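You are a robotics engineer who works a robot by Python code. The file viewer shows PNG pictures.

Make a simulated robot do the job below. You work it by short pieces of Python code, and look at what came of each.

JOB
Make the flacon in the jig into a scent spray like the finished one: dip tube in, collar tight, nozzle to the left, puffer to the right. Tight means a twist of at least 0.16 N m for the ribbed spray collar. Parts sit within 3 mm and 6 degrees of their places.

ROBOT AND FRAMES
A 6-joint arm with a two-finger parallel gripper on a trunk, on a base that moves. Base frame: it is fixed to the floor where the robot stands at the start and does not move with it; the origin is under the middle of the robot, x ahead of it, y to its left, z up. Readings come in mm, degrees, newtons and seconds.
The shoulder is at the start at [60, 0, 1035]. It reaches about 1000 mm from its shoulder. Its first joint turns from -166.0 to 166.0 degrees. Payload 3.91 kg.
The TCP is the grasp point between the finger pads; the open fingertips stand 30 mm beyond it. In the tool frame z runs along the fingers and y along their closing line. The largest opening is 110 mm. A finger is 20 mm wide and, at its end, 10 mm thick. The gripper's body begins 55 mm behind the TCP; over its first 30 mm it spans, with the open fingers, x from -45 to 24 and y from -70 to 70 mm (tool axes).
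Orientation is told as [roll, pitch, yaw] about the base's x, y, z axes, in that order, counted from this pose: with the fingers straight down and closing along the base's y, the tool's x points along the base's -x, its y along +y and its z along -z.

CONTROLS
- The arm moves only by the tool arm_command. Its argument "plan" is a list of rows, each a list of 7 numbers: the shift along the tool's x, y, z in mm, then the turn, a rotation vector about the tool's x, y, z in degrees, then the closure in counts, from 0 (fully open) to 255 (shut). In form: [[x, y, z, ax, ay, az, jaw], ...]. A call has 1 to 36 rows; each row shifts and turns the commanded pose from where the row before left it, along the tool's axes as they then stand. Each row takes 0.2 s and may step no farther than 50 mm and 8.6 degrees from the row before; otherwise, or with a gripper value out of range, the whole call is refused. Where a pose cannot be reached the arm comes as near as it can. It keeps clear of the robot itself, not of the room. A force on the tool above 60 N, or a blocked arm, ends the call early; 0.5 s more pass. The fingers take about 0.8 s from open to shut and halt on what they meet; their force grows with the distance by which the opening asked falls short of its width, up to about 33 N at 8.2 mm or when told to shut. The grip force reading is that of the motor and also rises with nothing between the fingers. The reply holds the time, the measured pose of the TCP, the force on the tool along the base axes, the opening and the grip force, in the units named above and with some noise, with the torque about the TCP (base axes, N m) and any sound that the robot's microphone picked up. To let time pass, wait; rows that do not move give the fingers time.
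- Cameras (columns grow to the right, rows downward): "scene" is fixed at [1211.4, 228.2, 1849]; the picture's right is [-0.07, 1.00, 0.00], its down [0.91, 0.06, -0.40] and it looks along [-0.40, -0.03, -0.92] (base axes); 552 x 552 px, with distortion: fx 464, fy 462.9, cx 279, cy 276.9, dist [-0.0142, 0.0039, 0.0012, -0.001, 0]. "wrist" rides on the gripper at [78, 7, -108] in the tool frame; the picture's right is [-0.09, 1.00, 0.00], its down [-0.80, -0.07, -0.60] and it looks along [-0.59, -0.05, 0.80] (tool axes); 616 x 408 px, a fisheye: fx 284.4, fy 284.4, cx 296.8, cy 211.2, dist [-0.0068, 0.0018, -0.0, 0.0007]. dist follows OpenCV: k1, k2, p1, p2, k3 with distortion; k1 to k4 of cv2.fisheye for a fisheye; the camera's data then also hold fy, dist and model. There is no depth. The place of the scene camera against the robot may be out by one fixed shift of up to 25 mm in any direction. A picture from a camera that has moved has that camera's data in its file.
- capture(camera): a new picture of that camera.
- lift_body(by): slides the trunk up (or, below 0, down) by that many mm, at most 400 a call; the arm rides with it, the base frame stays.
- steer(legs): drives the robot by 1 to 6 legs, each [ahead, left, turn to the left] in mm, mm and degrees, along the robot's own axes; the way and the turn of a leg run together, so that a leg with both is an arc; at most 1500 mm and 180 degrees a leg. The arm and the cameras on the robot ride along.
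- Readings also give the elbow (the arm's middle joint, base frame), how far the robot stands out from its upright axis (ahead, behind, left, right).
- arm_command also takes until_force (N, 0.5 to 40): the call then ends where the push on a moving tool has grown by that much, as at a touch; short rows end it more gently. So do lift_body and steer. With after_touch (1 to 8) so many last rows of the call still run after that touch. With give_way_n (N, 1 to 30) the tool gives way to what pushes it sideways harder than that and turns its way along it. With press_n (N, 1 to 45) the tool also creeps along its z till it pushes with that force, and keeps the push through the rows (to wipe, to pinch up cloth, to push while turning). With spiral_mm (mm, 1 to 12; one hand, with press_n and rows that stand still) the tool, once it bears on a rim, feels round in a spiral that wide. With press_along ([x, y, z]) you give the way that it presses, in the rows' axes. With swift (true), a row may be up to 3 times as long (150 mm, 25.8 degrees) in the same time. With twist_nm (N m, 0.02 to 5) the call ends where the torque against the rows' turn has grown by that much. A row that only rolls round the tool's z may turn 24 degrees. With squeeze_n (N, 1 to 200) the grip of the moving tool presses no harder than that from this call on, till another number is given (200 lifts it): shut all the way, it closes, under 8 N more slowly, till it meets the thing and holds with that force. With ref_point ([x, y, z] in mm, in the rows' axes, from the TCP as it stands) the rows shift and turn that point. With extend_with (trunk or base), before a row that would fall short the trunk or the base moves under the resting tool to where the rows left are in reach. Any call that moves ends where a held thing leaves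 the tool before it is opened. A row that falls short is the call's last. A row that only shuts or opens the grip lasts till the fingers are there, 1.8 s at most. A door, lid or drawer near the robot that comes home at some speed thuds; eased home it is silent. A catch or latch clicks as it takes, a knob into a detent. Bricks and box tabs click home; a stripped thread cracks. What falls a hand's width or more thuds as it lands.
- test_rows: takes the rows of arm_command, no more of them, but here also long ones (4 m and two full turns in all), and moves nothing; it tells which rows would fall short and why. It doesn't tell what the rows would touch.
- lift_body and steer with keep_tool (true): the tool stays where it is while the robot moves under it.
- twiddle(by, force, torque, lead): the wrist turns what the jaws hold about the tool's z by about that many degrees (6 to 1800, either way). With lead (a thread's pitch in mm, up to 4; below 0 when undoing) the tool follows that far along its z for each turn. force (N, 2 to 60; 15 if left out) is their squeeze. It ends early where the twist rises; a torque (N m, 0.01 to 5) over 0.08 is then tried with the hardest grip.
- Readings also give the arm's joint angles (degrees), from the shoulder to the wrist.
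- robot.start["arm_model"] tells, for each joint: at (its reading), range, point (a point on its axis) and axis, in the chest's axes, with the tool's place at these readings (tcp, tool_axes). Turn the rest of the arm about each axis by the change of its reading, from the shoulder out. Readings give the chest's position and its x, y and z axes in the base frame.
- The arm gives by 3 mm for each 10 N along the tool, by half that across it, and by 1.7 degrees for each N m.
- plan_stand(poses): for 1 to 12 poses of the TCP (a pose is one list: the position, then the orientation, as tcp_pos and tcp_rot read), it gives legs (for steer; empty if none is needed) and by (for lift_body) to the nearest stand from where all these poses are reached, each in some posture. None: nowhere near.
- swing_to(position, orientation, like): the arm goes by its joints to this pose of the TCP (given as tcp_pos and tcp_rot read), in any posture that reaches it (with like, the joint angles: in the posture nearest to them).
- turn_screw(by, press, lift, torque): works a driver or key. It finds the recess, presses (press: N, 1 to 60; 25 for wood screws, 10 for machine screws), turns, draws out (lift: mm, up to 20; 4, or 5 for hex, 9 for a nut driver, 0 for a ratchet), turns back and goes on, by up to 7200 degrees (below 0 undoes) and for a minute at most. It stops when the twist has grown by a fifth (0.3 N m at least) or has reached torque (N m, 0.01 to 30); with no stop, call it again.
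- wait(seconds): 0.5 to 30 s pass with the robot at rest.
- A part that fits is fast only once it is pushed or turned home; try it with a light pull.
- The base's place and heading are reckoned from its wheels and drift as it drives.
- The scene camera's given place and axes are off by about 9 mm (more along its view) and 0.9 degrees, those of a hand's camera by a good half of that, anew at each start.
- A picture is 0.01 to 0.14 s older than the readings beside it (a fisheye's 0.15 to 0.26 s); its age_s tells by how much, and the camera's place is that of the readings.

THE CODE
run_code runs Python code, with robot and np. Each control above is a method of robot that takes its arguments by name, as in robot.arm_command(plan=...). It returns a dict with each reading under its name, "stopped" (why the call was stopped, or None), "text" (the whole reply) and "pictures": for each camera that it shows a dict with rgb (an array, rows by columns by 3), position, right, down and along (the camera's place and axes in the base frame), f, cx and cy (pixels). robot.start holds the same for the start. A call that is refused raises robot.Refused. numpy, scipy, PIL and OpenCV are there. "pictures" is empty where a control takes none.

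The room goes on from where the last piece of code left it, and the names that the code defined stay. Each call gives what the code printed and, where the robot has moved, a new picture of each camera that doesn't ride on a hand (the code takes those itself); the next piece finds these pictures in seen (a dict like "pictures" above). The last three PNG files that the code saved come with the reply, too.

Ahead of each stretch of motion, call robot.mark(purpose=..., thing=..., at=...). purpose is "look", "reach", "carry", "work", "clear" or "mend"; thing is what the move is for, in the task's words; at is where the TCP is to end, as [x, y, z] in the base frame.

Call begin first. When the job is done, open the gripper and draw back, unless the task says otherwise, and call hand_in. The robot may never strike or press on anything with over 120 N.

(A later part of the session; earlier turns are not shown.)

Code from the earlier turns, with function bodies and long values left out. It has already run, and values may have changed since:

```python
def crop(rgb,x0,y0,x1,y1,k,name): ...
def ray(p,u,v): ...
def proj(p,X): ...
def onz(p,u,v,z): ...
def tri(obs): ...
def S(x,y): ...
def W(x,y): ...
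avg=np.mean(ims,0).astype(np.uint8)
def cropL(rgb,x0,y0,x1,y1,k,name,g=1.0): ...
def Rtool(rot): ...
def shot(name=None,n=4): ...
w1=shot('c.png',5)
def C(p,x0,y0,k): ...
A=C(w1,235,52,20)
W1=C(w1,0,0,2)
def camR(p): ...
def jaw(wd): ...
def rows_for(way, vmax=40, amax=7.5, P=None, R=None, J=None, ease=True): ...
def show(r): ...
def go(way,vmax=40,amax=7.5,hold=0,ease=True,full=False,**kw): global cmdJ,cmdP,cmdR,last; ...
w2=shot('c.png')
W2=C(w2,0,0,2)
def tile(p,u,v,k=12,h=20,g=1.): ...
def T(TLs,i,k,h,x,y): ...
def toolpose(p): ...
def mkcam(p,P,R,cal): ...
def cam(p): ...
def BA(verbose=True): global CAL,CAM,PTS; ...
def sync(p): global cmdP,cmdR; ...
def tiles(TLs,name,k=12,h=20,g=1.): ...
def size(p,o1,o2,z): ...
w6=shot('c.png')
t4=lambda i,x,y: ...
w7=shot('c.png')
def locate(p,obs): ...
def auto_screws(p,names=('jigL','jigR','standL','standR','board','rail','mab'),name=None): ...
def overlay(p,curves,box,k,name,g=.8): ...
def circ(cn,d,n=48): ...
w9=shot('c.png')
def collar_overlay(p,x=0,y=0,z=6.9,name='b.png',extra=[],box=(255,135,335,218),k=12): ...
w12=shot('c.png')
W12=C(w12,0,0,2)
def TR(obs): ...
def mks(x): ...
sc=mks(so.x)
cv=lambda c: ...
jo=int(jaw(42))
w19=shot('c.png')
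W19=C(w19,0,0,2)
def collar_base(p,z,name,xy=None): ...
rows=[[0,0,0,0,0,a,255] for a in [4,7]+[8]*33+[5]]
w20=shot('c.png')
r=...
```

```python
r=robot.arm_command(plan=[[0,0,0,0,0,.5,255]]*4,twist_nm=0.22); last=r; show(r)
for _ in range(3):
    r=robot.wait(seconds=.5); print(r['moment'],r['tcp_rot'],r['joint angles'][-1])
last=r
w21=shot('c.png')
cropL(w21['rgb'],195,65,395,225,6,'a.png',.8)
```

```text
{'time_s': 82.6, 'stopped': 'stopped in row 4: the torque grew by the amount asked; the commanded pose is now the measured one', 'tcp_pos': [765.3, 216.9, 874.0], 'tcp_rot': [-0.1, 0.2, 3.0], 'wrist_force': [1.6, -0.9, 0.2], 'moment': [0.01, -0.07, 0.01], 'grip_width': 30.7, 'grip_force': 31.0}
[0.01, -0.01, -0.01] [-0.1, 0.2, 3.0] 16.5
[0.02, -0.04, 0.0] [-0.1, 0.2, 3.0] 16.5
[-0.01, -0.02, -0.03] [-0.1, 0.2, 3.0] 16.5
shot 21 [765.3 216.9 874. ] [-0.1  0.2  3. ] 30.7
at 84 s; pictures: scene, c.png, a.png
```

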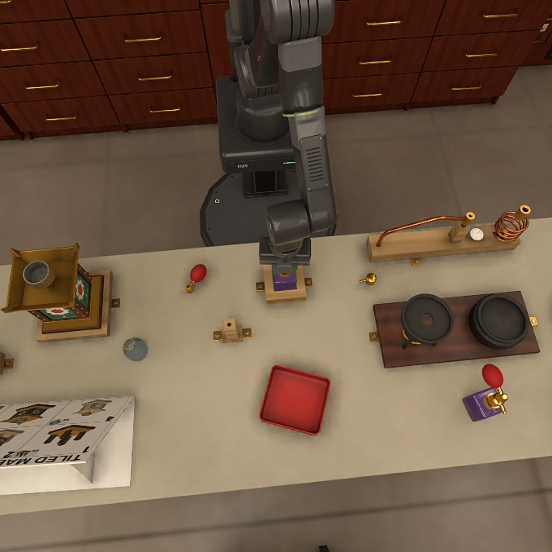

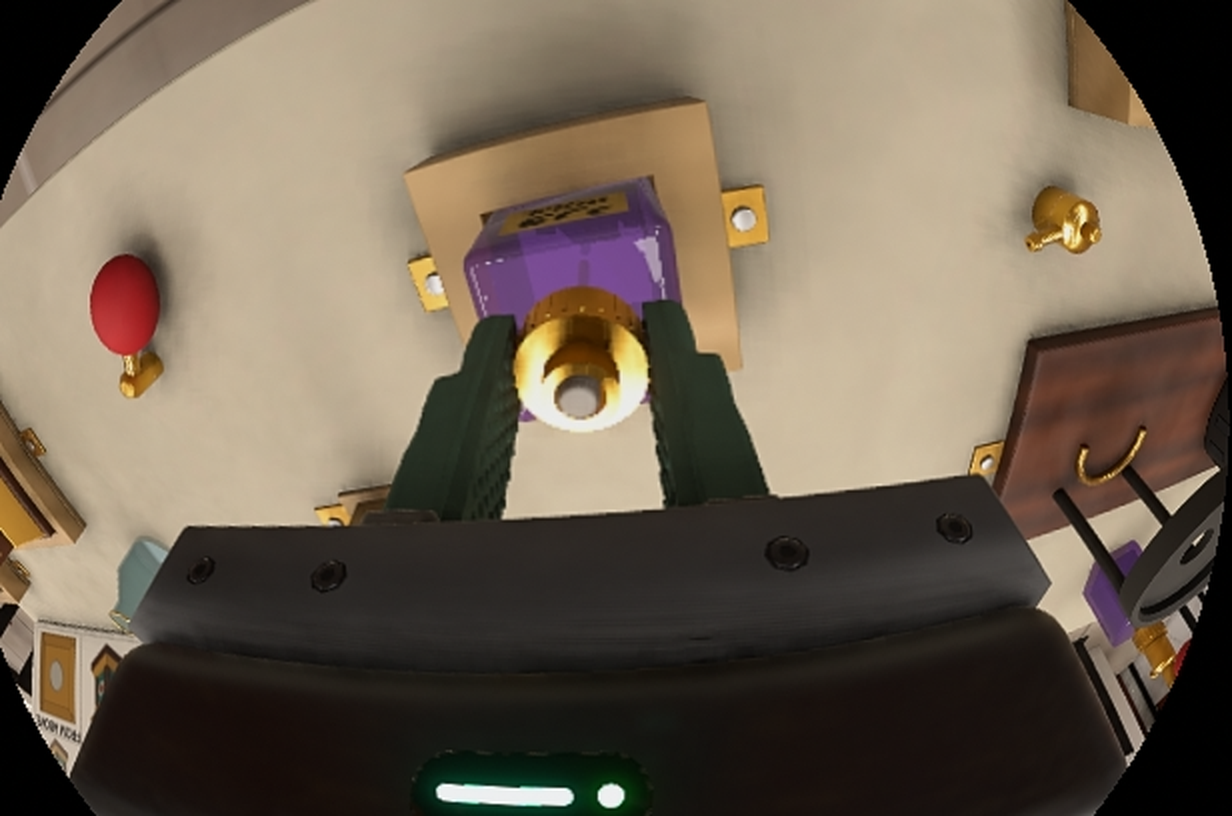

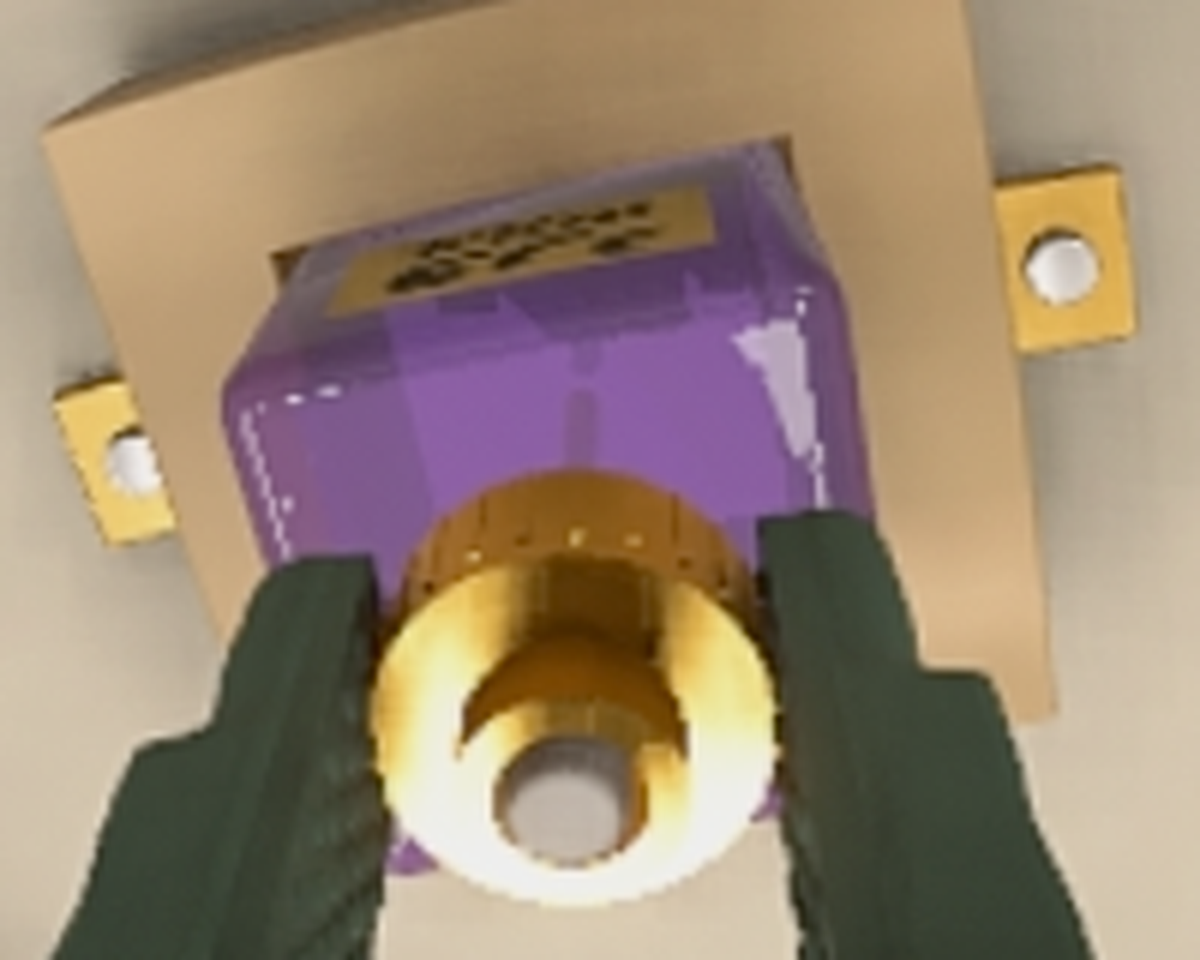

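```python
r=robot.arm_command(plan=[[0,0,0,0,0,.5,255]]*2+[[0,0,0,0,0,0,255]]*2); last=r; show(r)
for _ in range(3):
    r=robot.wait(seconds=.5); print(r['moment'],r['tcp_rot'],r['joint angles'][-1])
last=r
```

```text
{'time_s': 85.0, 'stopped': None, 'tcp_pos': [765.3, 216.8, 874.0], 'tcp_rot': [0.0, 0.1, 2.4], 'wrist_force': [1.1, -1.0, 0.7], 'moment': [-0.01, -0.03, 0.3], 'grip_width': 30.7, 'grip_force': 31.3}
[0.02, -0.01, 0.26] [-0.1, 0.2, 2.2] 17.2
[0.0, -0.03, 0.18] [0.0, 0.2, 2.1] 17.3
[0.03, -0.07, 0.15] [0.0, 0.2, 2.1] 17.3
at 87 s; pictures: scene
```

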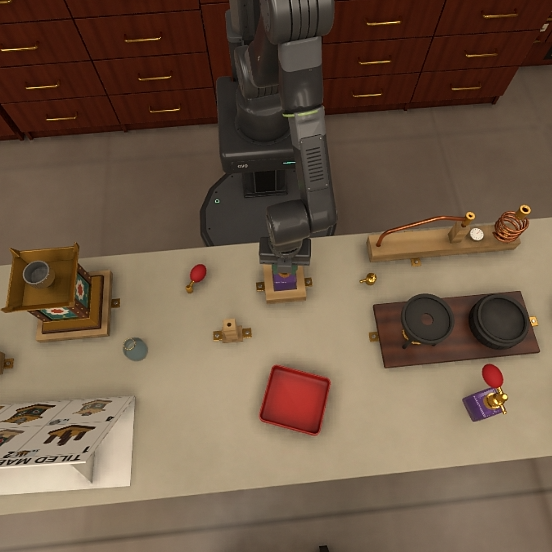

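```python
A21=C(w21,195,65,6);W21=C(w21,0,0,2)
c21=locate(w21,{'jigL':A21(1062,267),'jiga':A21(43,131),'jigc':A21(1058,713),'board':W21(987,463),'jigb':W21(706,102)})
hd=np.array([738,433,775.])
VH=[w2,w6,w9,w12,w19,w21]
TLh=[(p,*[int(round(v)) for v in proj(cam(p),hd)]) for p in VH]
tiles(TLh,'a.png',11,24)
print([t[1:] for t in TLh])
```

```text
d [ 0.22  0.17 -0.66 -0.01 -0.02 -0.  ] res [ 0.2  0.3  0.3  0.2 -0.   0.  -0.2 -0.  -0.2 -0.6]
P [764.45 216.63 873.09] [-0.12  0.16  2.91]
[(438, 51), (471, 101), (500, 106), (106, 180), (54, 61), (533, 111)]
at 87 s; pictures: a.png
```

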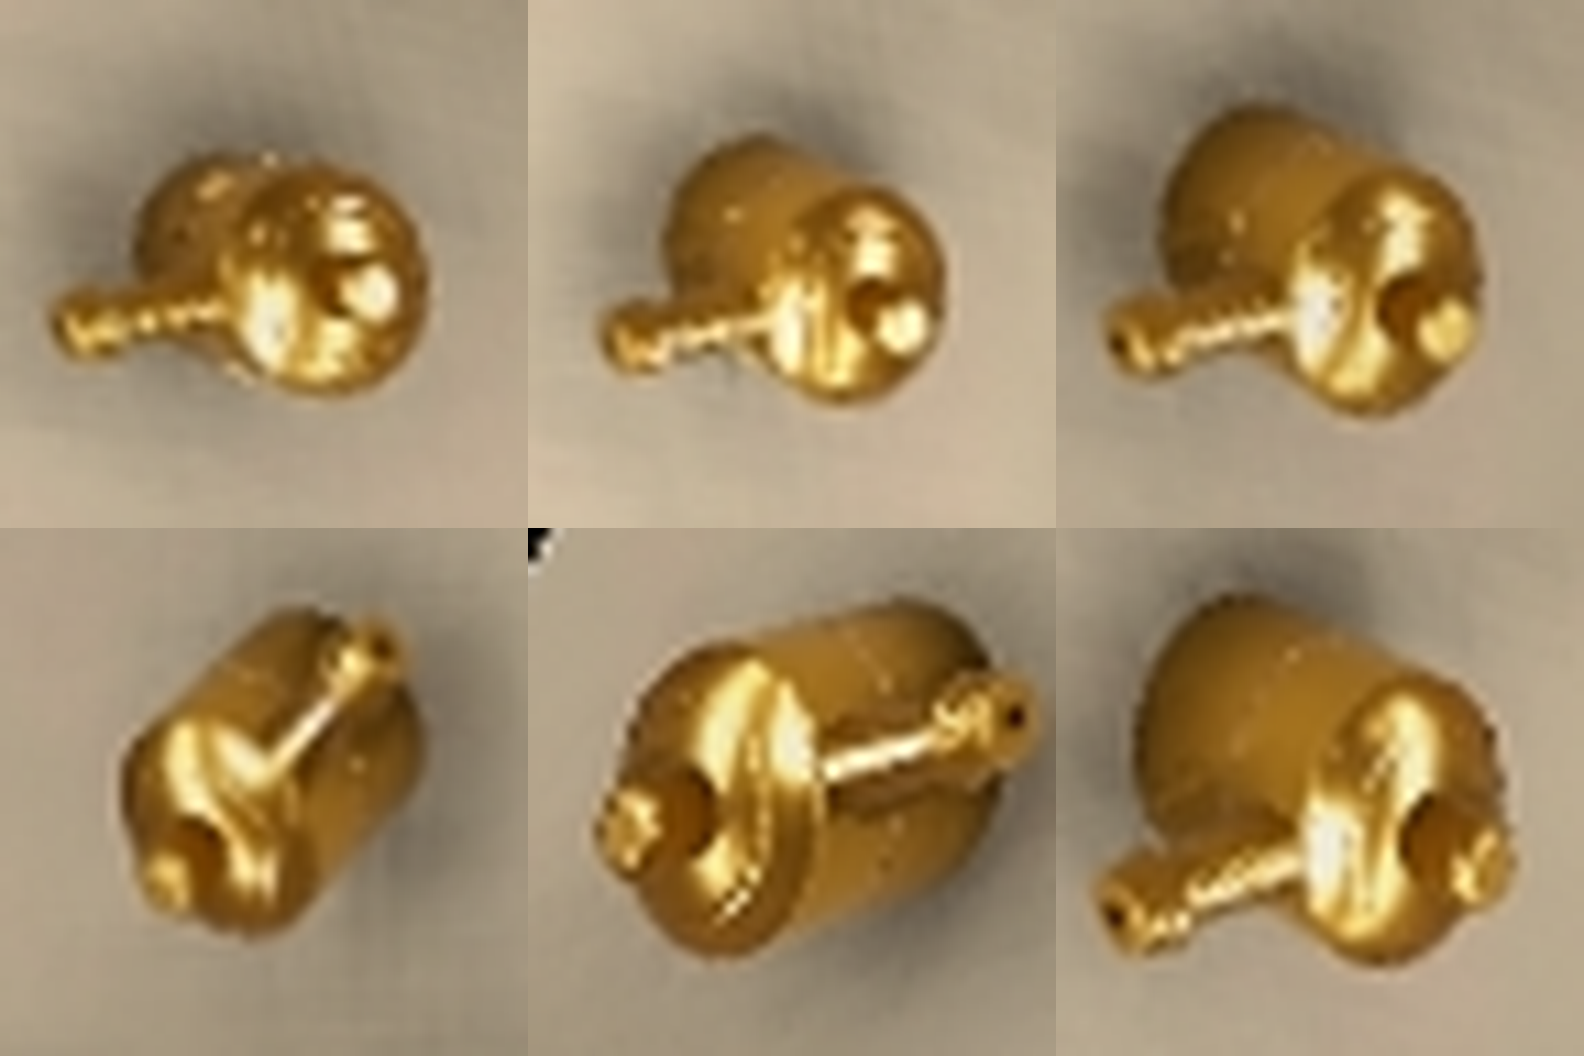

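```python
th=lambda i,x,y:T(TLh,i,11,24,x,y)
sp=TR([th(0,371,293),th(1,902,328),th(2,1447,330),th(3,166,882),th(4,626,828),th(5,1482,868),A(606,455)]); print('spigot',sp)
tp_=TR([th(2,1122,342),th(3,383,648),th(4,1015,716),th(5,1115,913),th(1,615,340)]); print('tip',tp_)
ball=TR([th(0,88,323),th(1,640,338),th(2,1147,338),th(3,364,660),th(4,988,718),th(5,1142,910),A(272,585)]); print('ball',ball)
d=tp_[0]-sp[0]; print(np.degrees(np.arctan2(d[1],d[0])),np.hypot(*d[:2])); d=ball[0]-sp[0]; print(np.degrees(np.arctan2(d[1],d[0])))
H=sp[0]
def headcv(c,H,zt=758.2): return [(c,circ([H[0],H[1],zt],26,32),(0,255,255)),(c,circ([H[0],H[1],zt+21],26,32),(0,255,0)),(c,circ([H[0],H[1],zt+25],7,12),(255,0,0)),(c,circ(H,7,12),(0,0,255))]
overlay(w19,headcv(cam(w19),H),(25,35,85,90),16,'a.png')
overlay(w21,headcv(cam(w21),H),(505,85,560,135),16,'b.png')
ja=[PTS[k] for k in ('jiga','jigb','jigc','jigd')]
for a,b in ((ja[0],ja[1]),(ja[3],ja[2]),(PTS['jigR'],PTS['jigL']),(ja[0],ja[3]),(ja[1],ja[2])): print(np.degrees(np.arctan2(*(b-a)[1::-1])))
```

```text
spigot (array([738.3, 436.7, 791.5]), [0.3, 0.3, 0.3, 0.1, 0.3, 0.3, 0.3])
tip (array([750.8, 409.1, 776.5]), [0.2, 0.2, 0.3, 0.2, 0.3])
ball (array([750. , 411.4, 777.4]), [0.5, 0.6, 0.3, 0.2, 0.6, 0.2, 0.6])
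-65.63429671355938 30.298679839227287
-65.18179069998162
100.27243576448518
100.18669752963024
100.01046416391435
9.765929332578926
10.113244790876097
at 87 s; pictures: a.png, b.png
```

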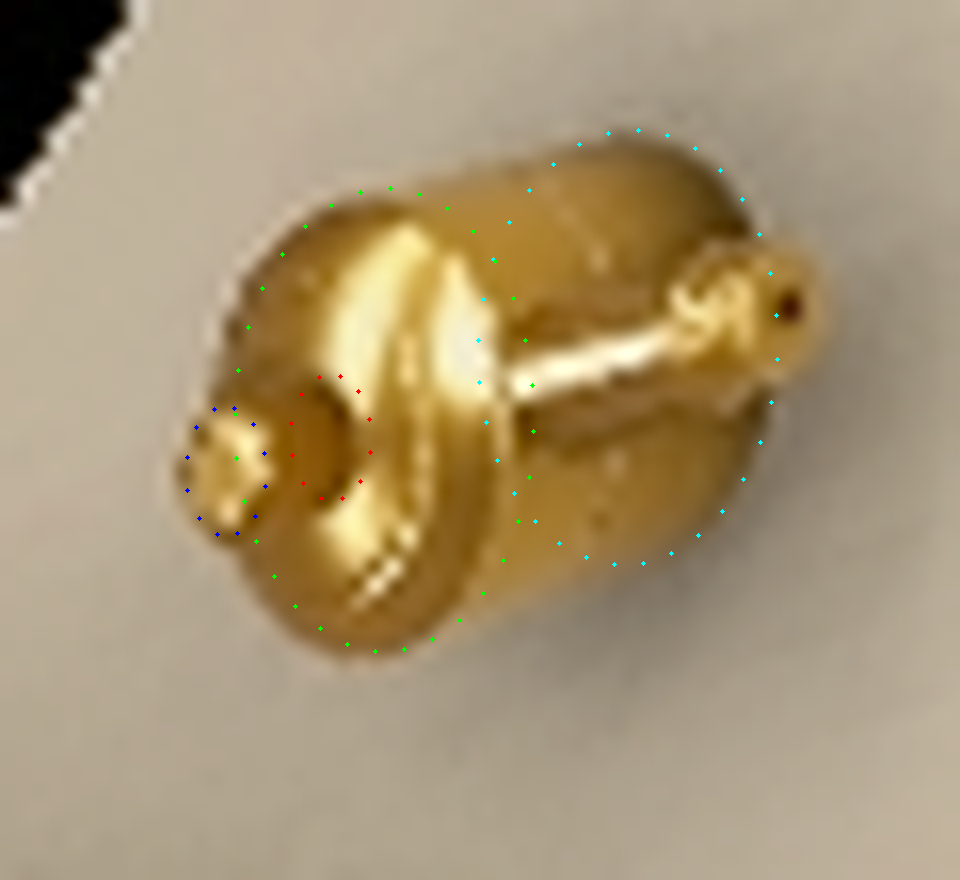

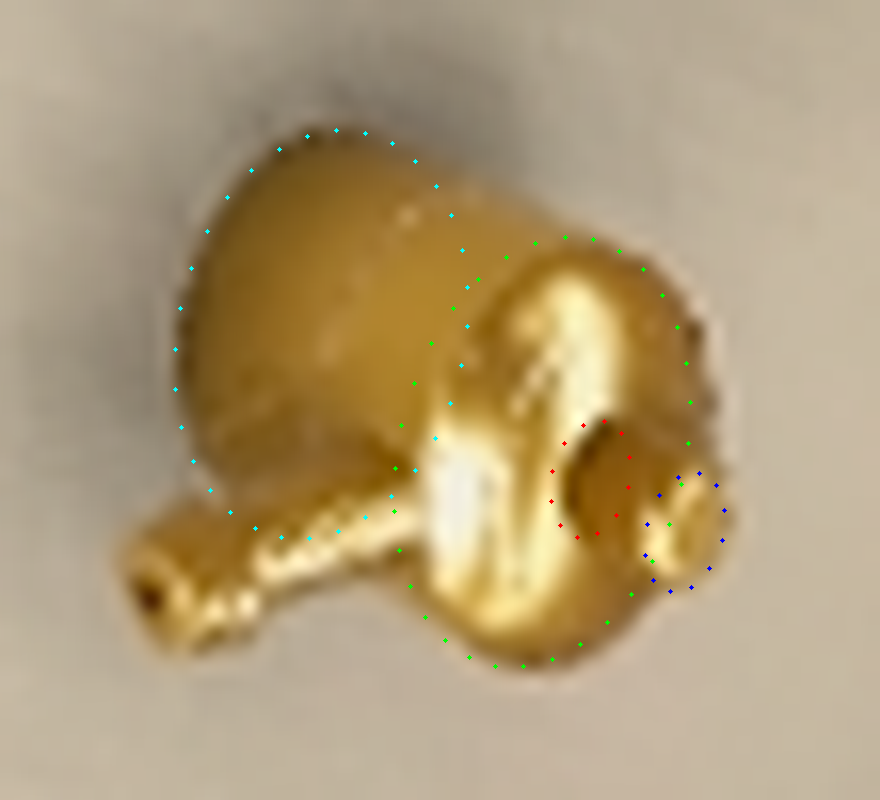

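```python
W6=C(w6,0,0,2);W7=C(w7,0,0,2)
print('pipe foot',TR([W6(1018,88),W12(237,503),W19(40,297),C(w9,0,0,2)(1086,82)]))
print('pipe top',TR([W1(935,12),(sc,469,215),W12(38,640)]))
print('rail corners',TR([W6(990,133),W12(231,457),W19(62,245)]),TR([W6(995,33),W19(74,355),W12(291,527)]))
print('tripod ring',TR([W1(682,374),W2(1034,391),W6(1062,471),(sc,427.5,319)]))
cropL(w1['rgb'],250,0,500,60,5,'a.png');cropL(avg,360,200,490,290,9,'b.png');cropL(w12['rgb'],0,200,170,345,7,'c.png')
```

```text
pipe foot (array([653.4, 450. , 799.5]), [0.1, 0.4, 0.5, 0.8])
pipe top (array([616.1, 650.5, 903.5]), [2.0, 3.9, 2.6])
rail corners (array([685.4, 436.8, 796.6]), [1.4, 0.6, 0.9]) (array([626.8, 426.6, 796.5]), [1.6, 1.3, 2.9])
tripod ring (array([870.4, 546.2, 867.6]), [1.5, 0.7, 1.0, 1.3])
at 87 s; pictures: a.png, b.png, c.png
```

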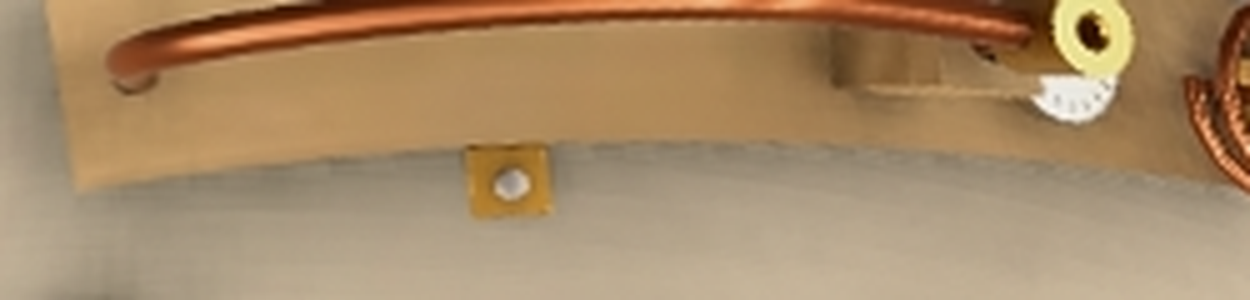

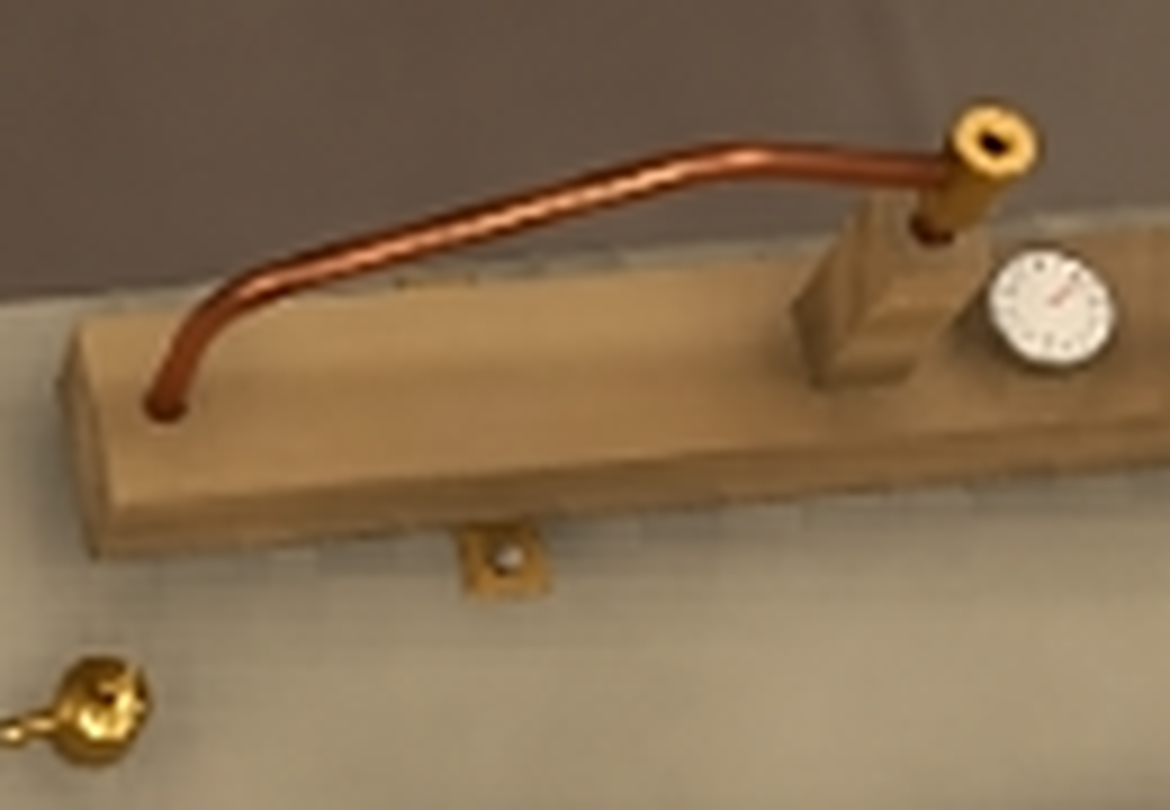

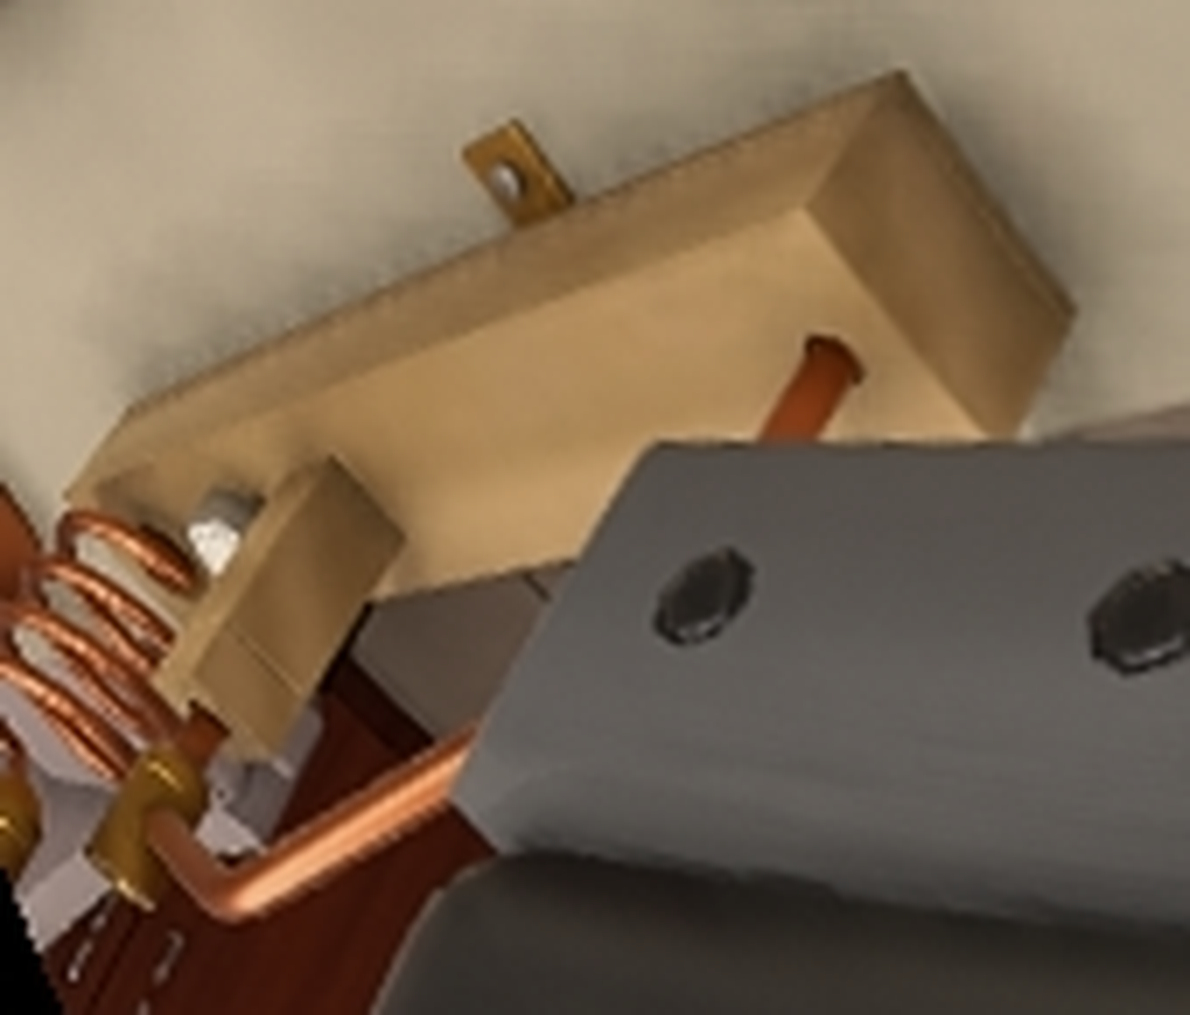

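```python
cmdP=np.array([764.8,216.6,873.2]); cmdR=Rtool([-.05,.1,2.0]); cmdJ=255
robot.mark(purpose='clear',thing='ribbed spray collar',at=[764.8,216.6,905])
r=robot.arm_command(plan=[[0,0,0,0,0,0,int(jaw(43))]]); last=r; cmdJ=int(jaw(43))
robot.mark(purpose='reach',thing='nozzle head',at=[float(H[0]),float(H[1]),794])
go([([764.8,216.6,904],[0,0,2],None),([762,245,922],[0,0,-8],None),([745,390,905],[0,0,-52],jaw(40)),([H[0],H[1]-3,865],[0,0,-65.5],None),([H[0],H[1],835],None,None),([H[0],H[1],795],None,None)],vmax=26,hold=3,full=True)
w22=shot('c.png')
cropL(w22['rgb'],235,120,355,240,9,'a.png',.8)
```

```text
time_s: 91.2
tcp_pos: [739.4, 436.9, 792.8]
tcp_rot: [-0.2, -0.1, -65.4]
wrist_force: [0.4, -0.5, 0.4]
mean force: [-0.03, 0.14, -0.13]
moment: [0.03, -0.01, 0.0]
grip_width: 40.0
grip_force: 0.1
joint angles: [-33.7, 56.7, 0.0, 84.8, -0.1, 38.5, 108.8]
elbow: [560.3, 357.3, 1312.5]
joints allow a turn about the tool's z of: [60.0, -280.0]
trunk travel left (down, up): [-450.0, 90.0]
robot x, y, heading: [254.9, 117.5, 9.7]
stands out: [588.0, 280.0, 345.0, 280.0]
chest position: [260.0, 120.5, 1034.8]
chest axes: [[0.9859, 0.1676, -0.0013], [-0.1676, 0.9859, -0.0011], [0.0011, 0.0013, 1.0]]
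shot 22 [739.4 436.9 792.8] [ -0.2  -0.1 -65.4] 40.0
at 91 s; pictures: scene, c.png, a.png
```

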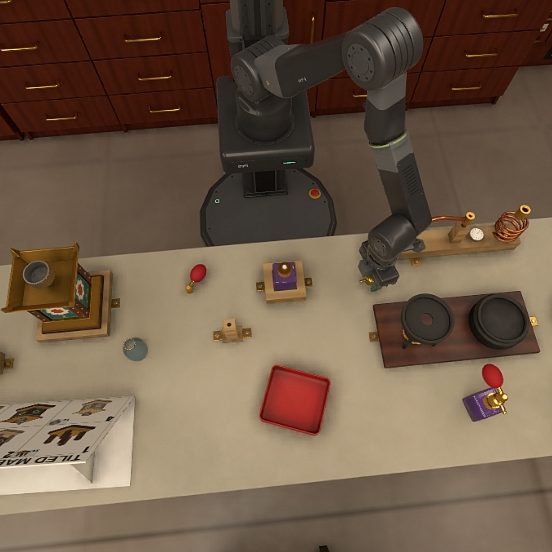

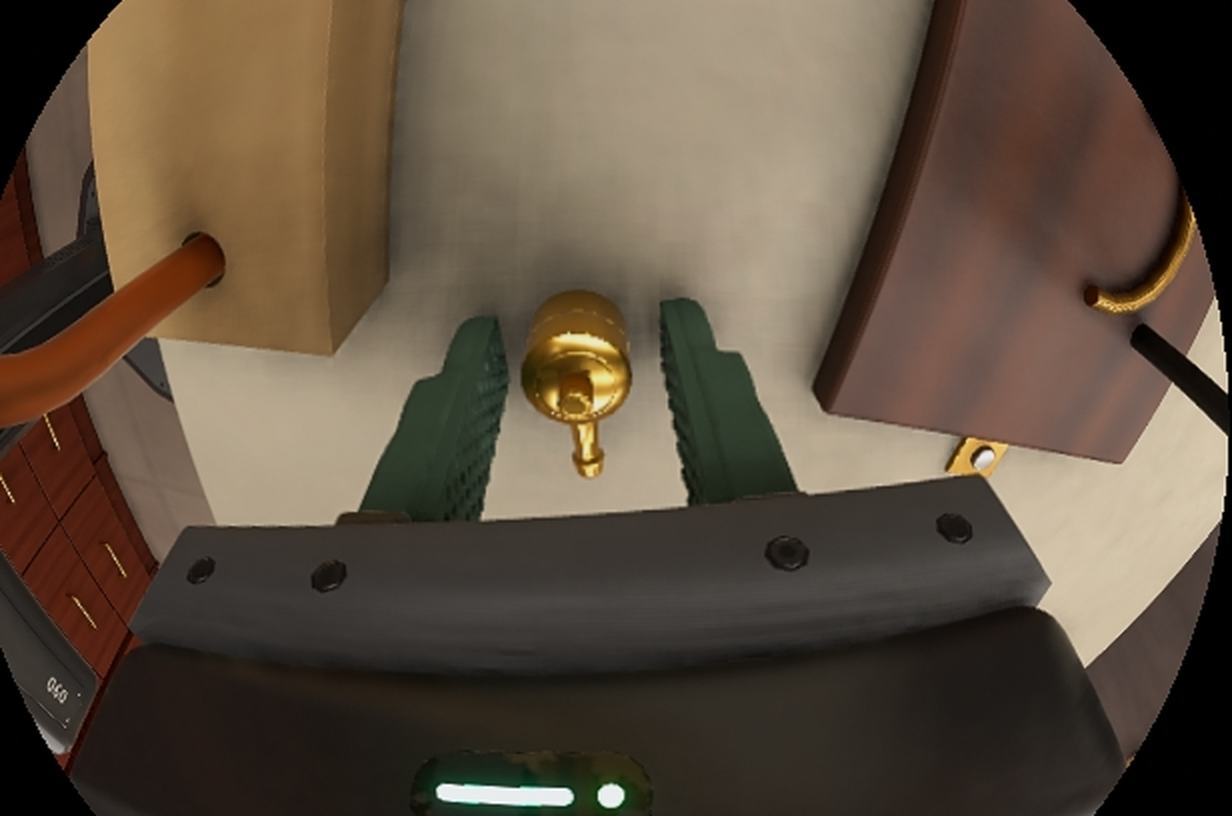

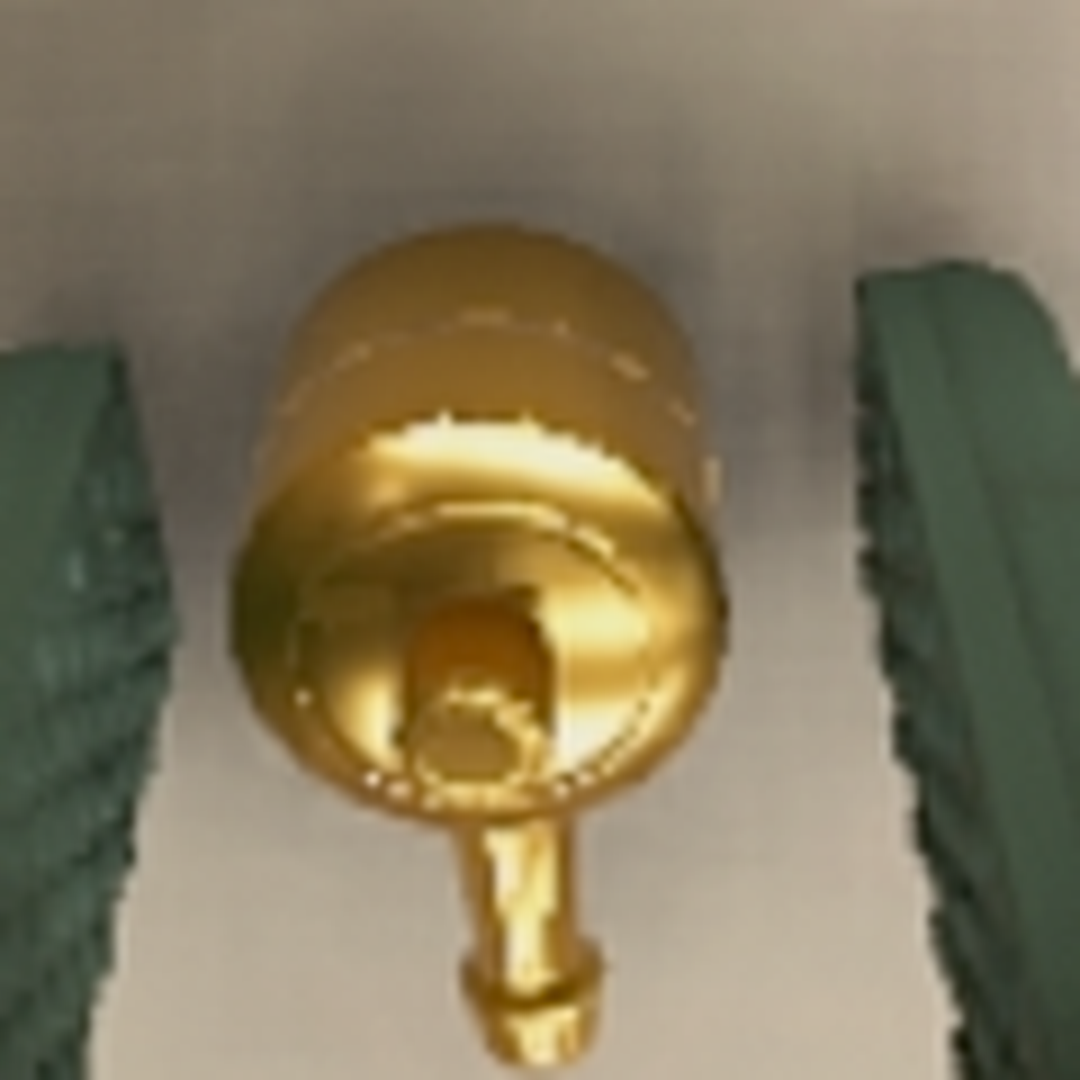

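```python
A22=C(w22,235,120,9);W22=C(w22,0,0,2)
PTS['spig']=H.copy();PTS['ball']=ball[0];PTS['pfoot']=np.array([653.4,450,799.5]);PTS['railc']=np.array([685.4,436.8,796.6])
c=locate(w22,{'spig':A22(476,742),'board':W22(983,457),'railc':W22(332,356)})
print('spig in tool',c['R'].T@(H-c['P']))
ct=mkcam(w22,np.zeros(3),np.eye(3),CAL)
def head_cv(x,y,zb,ang=180):
    d=np.array([np.cos(np.radians(ang)),np.sin(np.radians(ang)),0])
    o=np.array([x,y,zb]); z=np.array([0,0,-1.])
    return [(ct,circ(o,25.3,40),(0,255,255)),(ct,circ(o+21.5*z,25.3,40),(0,255,0)),(ct,circ(o+26.3*z,7.2,16),(255,0,0)),(ct,circ(o+33.3*z,7.2,16),(0,0,255)),(ct,[o+18.5*z+d*t for t in np.arange(12,31,1.5)],(255,0,255))]
q=c['R'].T@(H-c['P'])
overlay(w22,head_cv(q[0],q[1],q[2]+33.3),(255,135,330,245),9,'b.png')
```

```text
d [-0.2   0.33 -0.79 -0.02 -0.2  -0.3 ] res [-0.3  0.7  0.   0.2  0.3 -1.3]
P [739.06 437.5  792.57] [-1.000e-02 -1.900e-01 -6.576e+01]
spig in tool [-0.4144548  -1.01866159  1.07079869]
at 91 s; pictures: b.png
```

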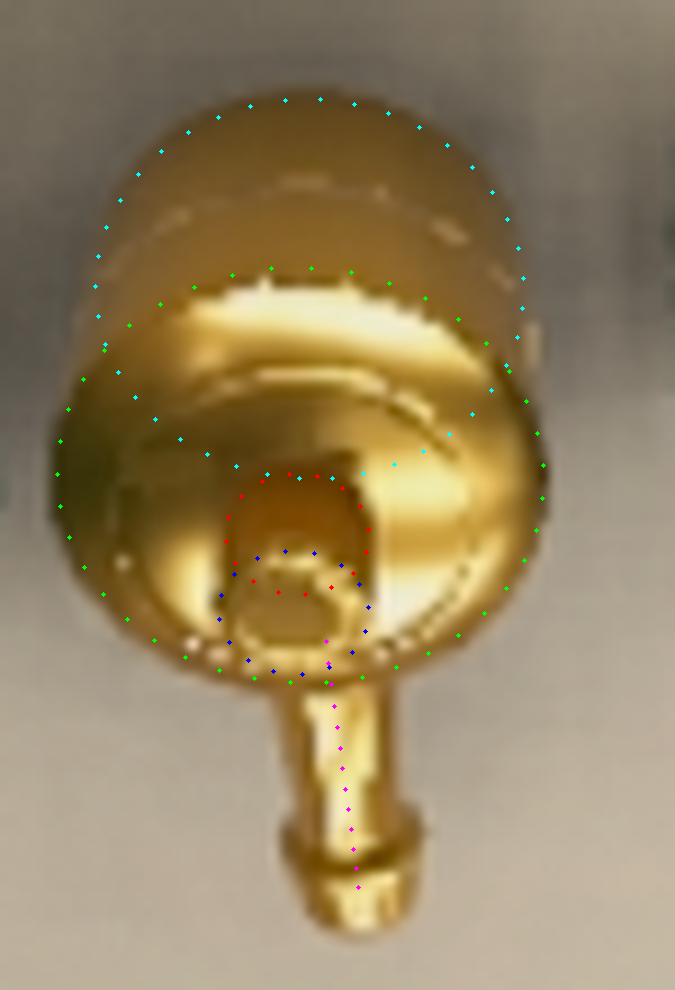

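```python
sync(w22)
tgt=cmdP+cmdR@np.array([-.3,-1,1.2])
robot.mark(purpose='reach',thing='nozzle head',at=[float(v) for v in tgt])
r=robot.arm_command(plan=[[-.3,-1,1.2,0,0,0,int(jaw(35))],[0,0,0,0,0,0,int(jaw(31))],[0,0,0,0,0,0,255],[0,0,0,0,0,0,255]],squeeze_n=30); last=r; cmdP=tgt; cmdJ=255; show(r)
w23=shot('c.png')
overlay(w23,head_cv(0,0,33.2),(255,135,330,245),9,'b.png')
collar_base(w21,841.2,'a.png')
print(onz(c21,*A21(571,803)[1:],867.2))
```

```text
{'time_s': 92.5, 'stopped': None, 'tcp_pos': [739.6, 437.0, 792.8], 'tcp_rot': [-0.3, -0.2, -65.4], 'wrist_force': [0.0, -0.4, 0.5], 'moment': [0.01, 0.0, -0.05], 'grip_width': 25.0, 'grip_force': 33.0}
shot 23 [739.6 437.  792.8] [ -0.3  -0.2 -65.4] 25.0
[765.90333329 216.58953198 867.2       ]
at 93 s; pictures: scene, c.png, b.png, a.png
```

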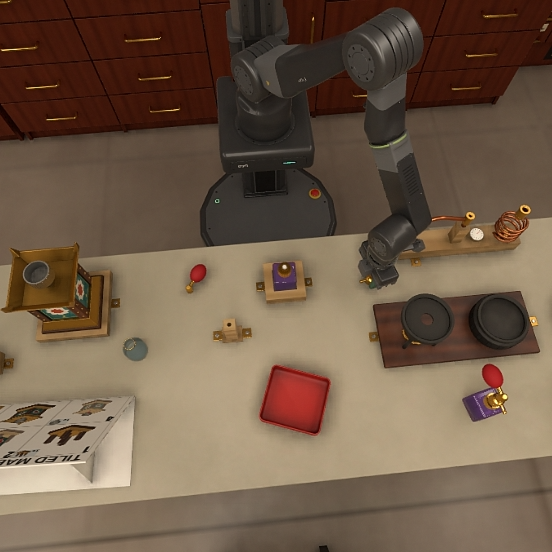

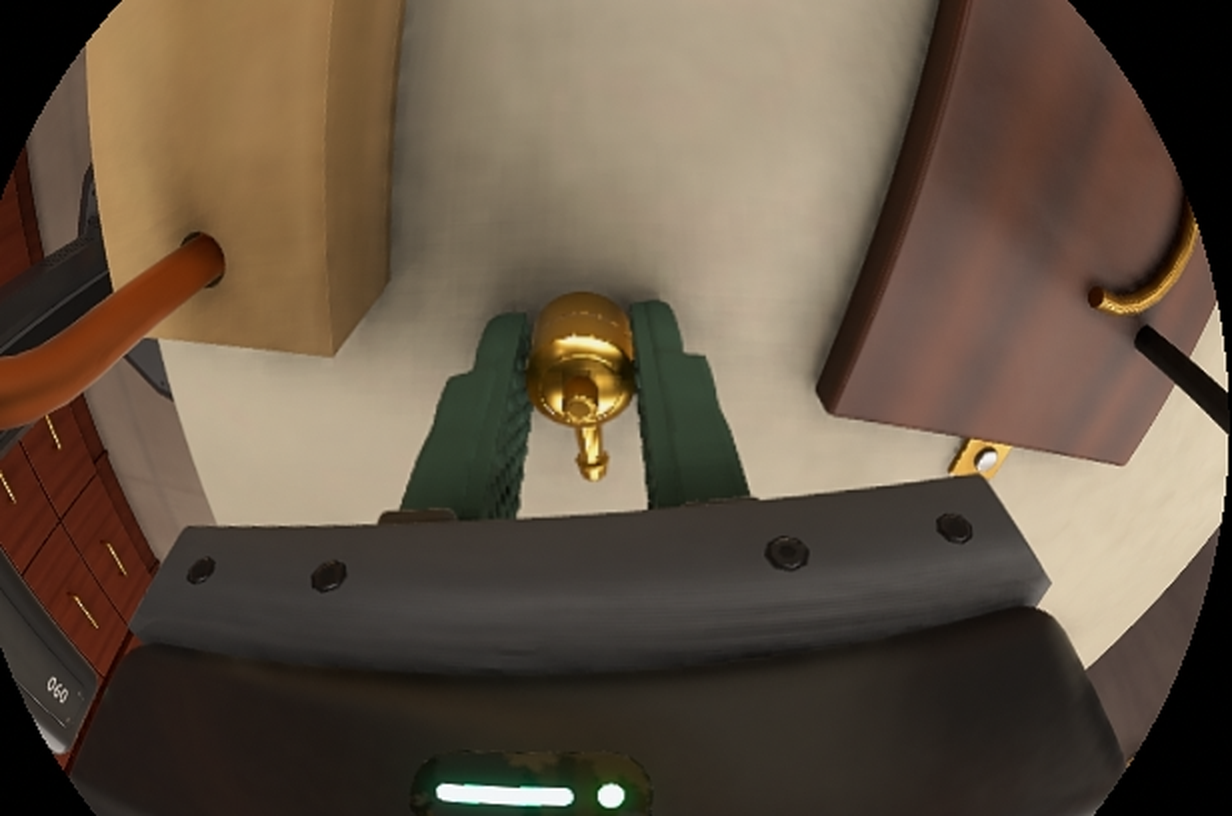

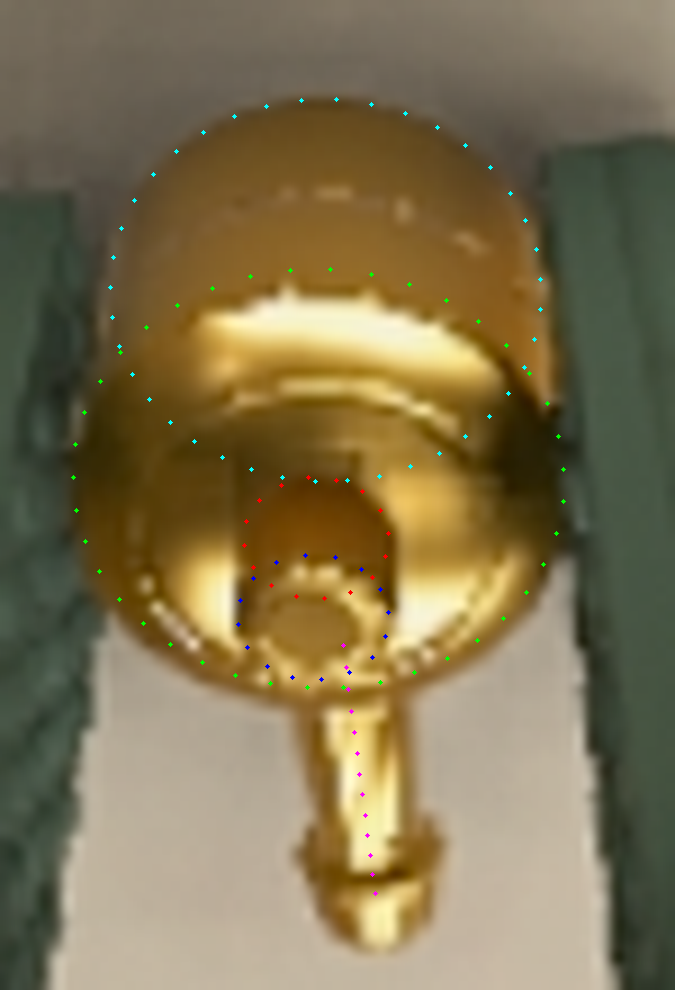

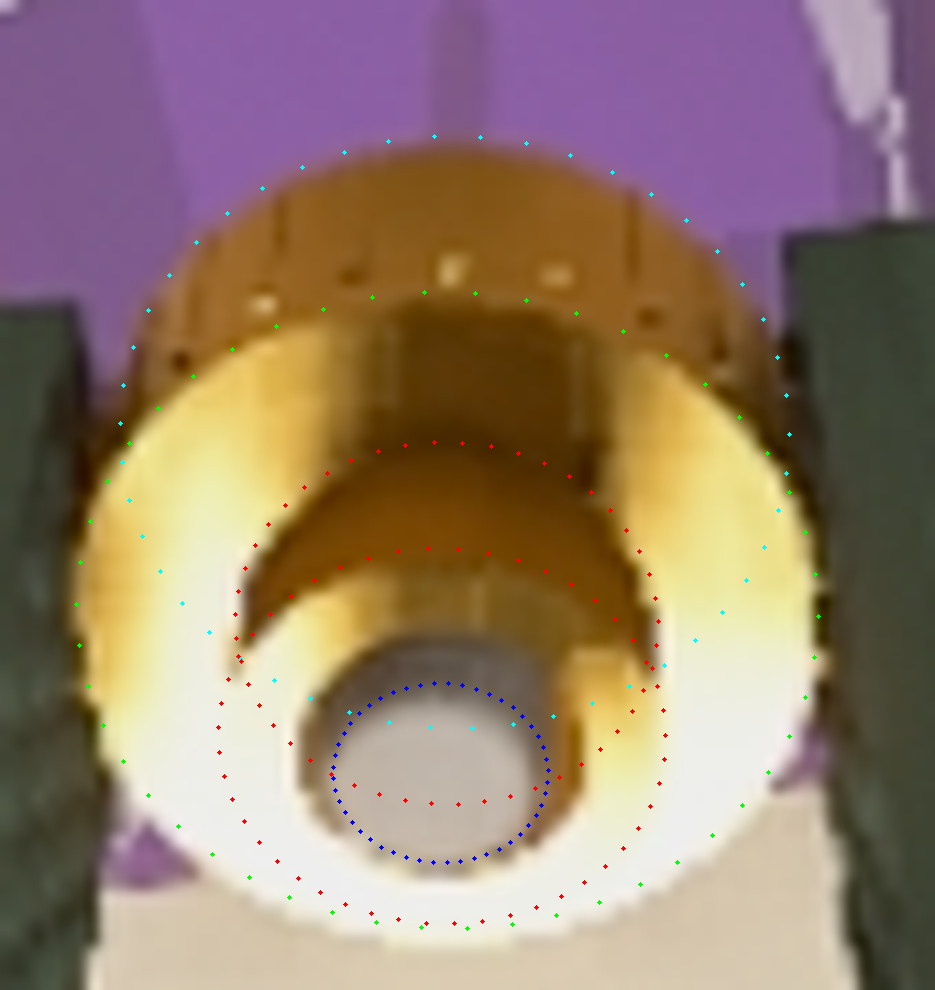

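```python
boss=np.array([765.7,216.6,867.2])
offH=np.array([-.5,0,33.6]); YH=99.4
above=boss+[0,0,9]-Rtool([0,0,YH])@offH
robot.mark(purpose='carry',thing='nozzle head',at=[float(v) for v in above])
x,y=cmdP[:2]
go([([x,y,822],[0,0,-65.5],None),([x+3,y-25,880],[0,0,-45],None),([752,330,918],[0,0,15],None),([762,245,922],[0,0,70],None),(above,[0,0,YH],None)],vmax=25,amax=8.0,hold=3,full=True)
w24=shot('c.png')
cropL(w24['rgb'],195,65,395,245,6,'a.png',.8)
print(above)
```

```text
time_s: 98.0
tcp_pos: [766.7, 214.5, 911.6]
tcp_rot: [0.3, 0.1, 99.5]
wrist_force: [-0.6, 0.3, -0.9]
mean force: [0.14, -0.08, -0.41]
moment: [0.0, 0.01, -0.01]
grip_width: 25.0
grip_force: 33.6
joint angles: [-9.3, 38.2, 0.0, 95.7, 0.1, 46.2, -80.7]
elbow: [531.3, 203.0, 1401.9]
joints allow a turn about the tool's z of: [250.0, -90.0]
trunk travel left (down, up): [-450.0, 90.0]
robot x, y, heading: [254.9, 117.5, 9.7]
stands out: [573.0, 280.0, 280.0, 280.0]
chest position: [260.2, 118.7, 1035.2]
chest axes: [[0.9859, 0.1676, -0.0011], [-0.1676, 0.9859, -0.0002], [0.0011, 0.0004, 1.0]]
shot 24 [766.7 214.5 911.6] [ 0.3  0.1 99.5] 25.0
[765.78166298 216.10671392 909.8       ]
at 98 s; pictures: scene, c.png, a.png
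```

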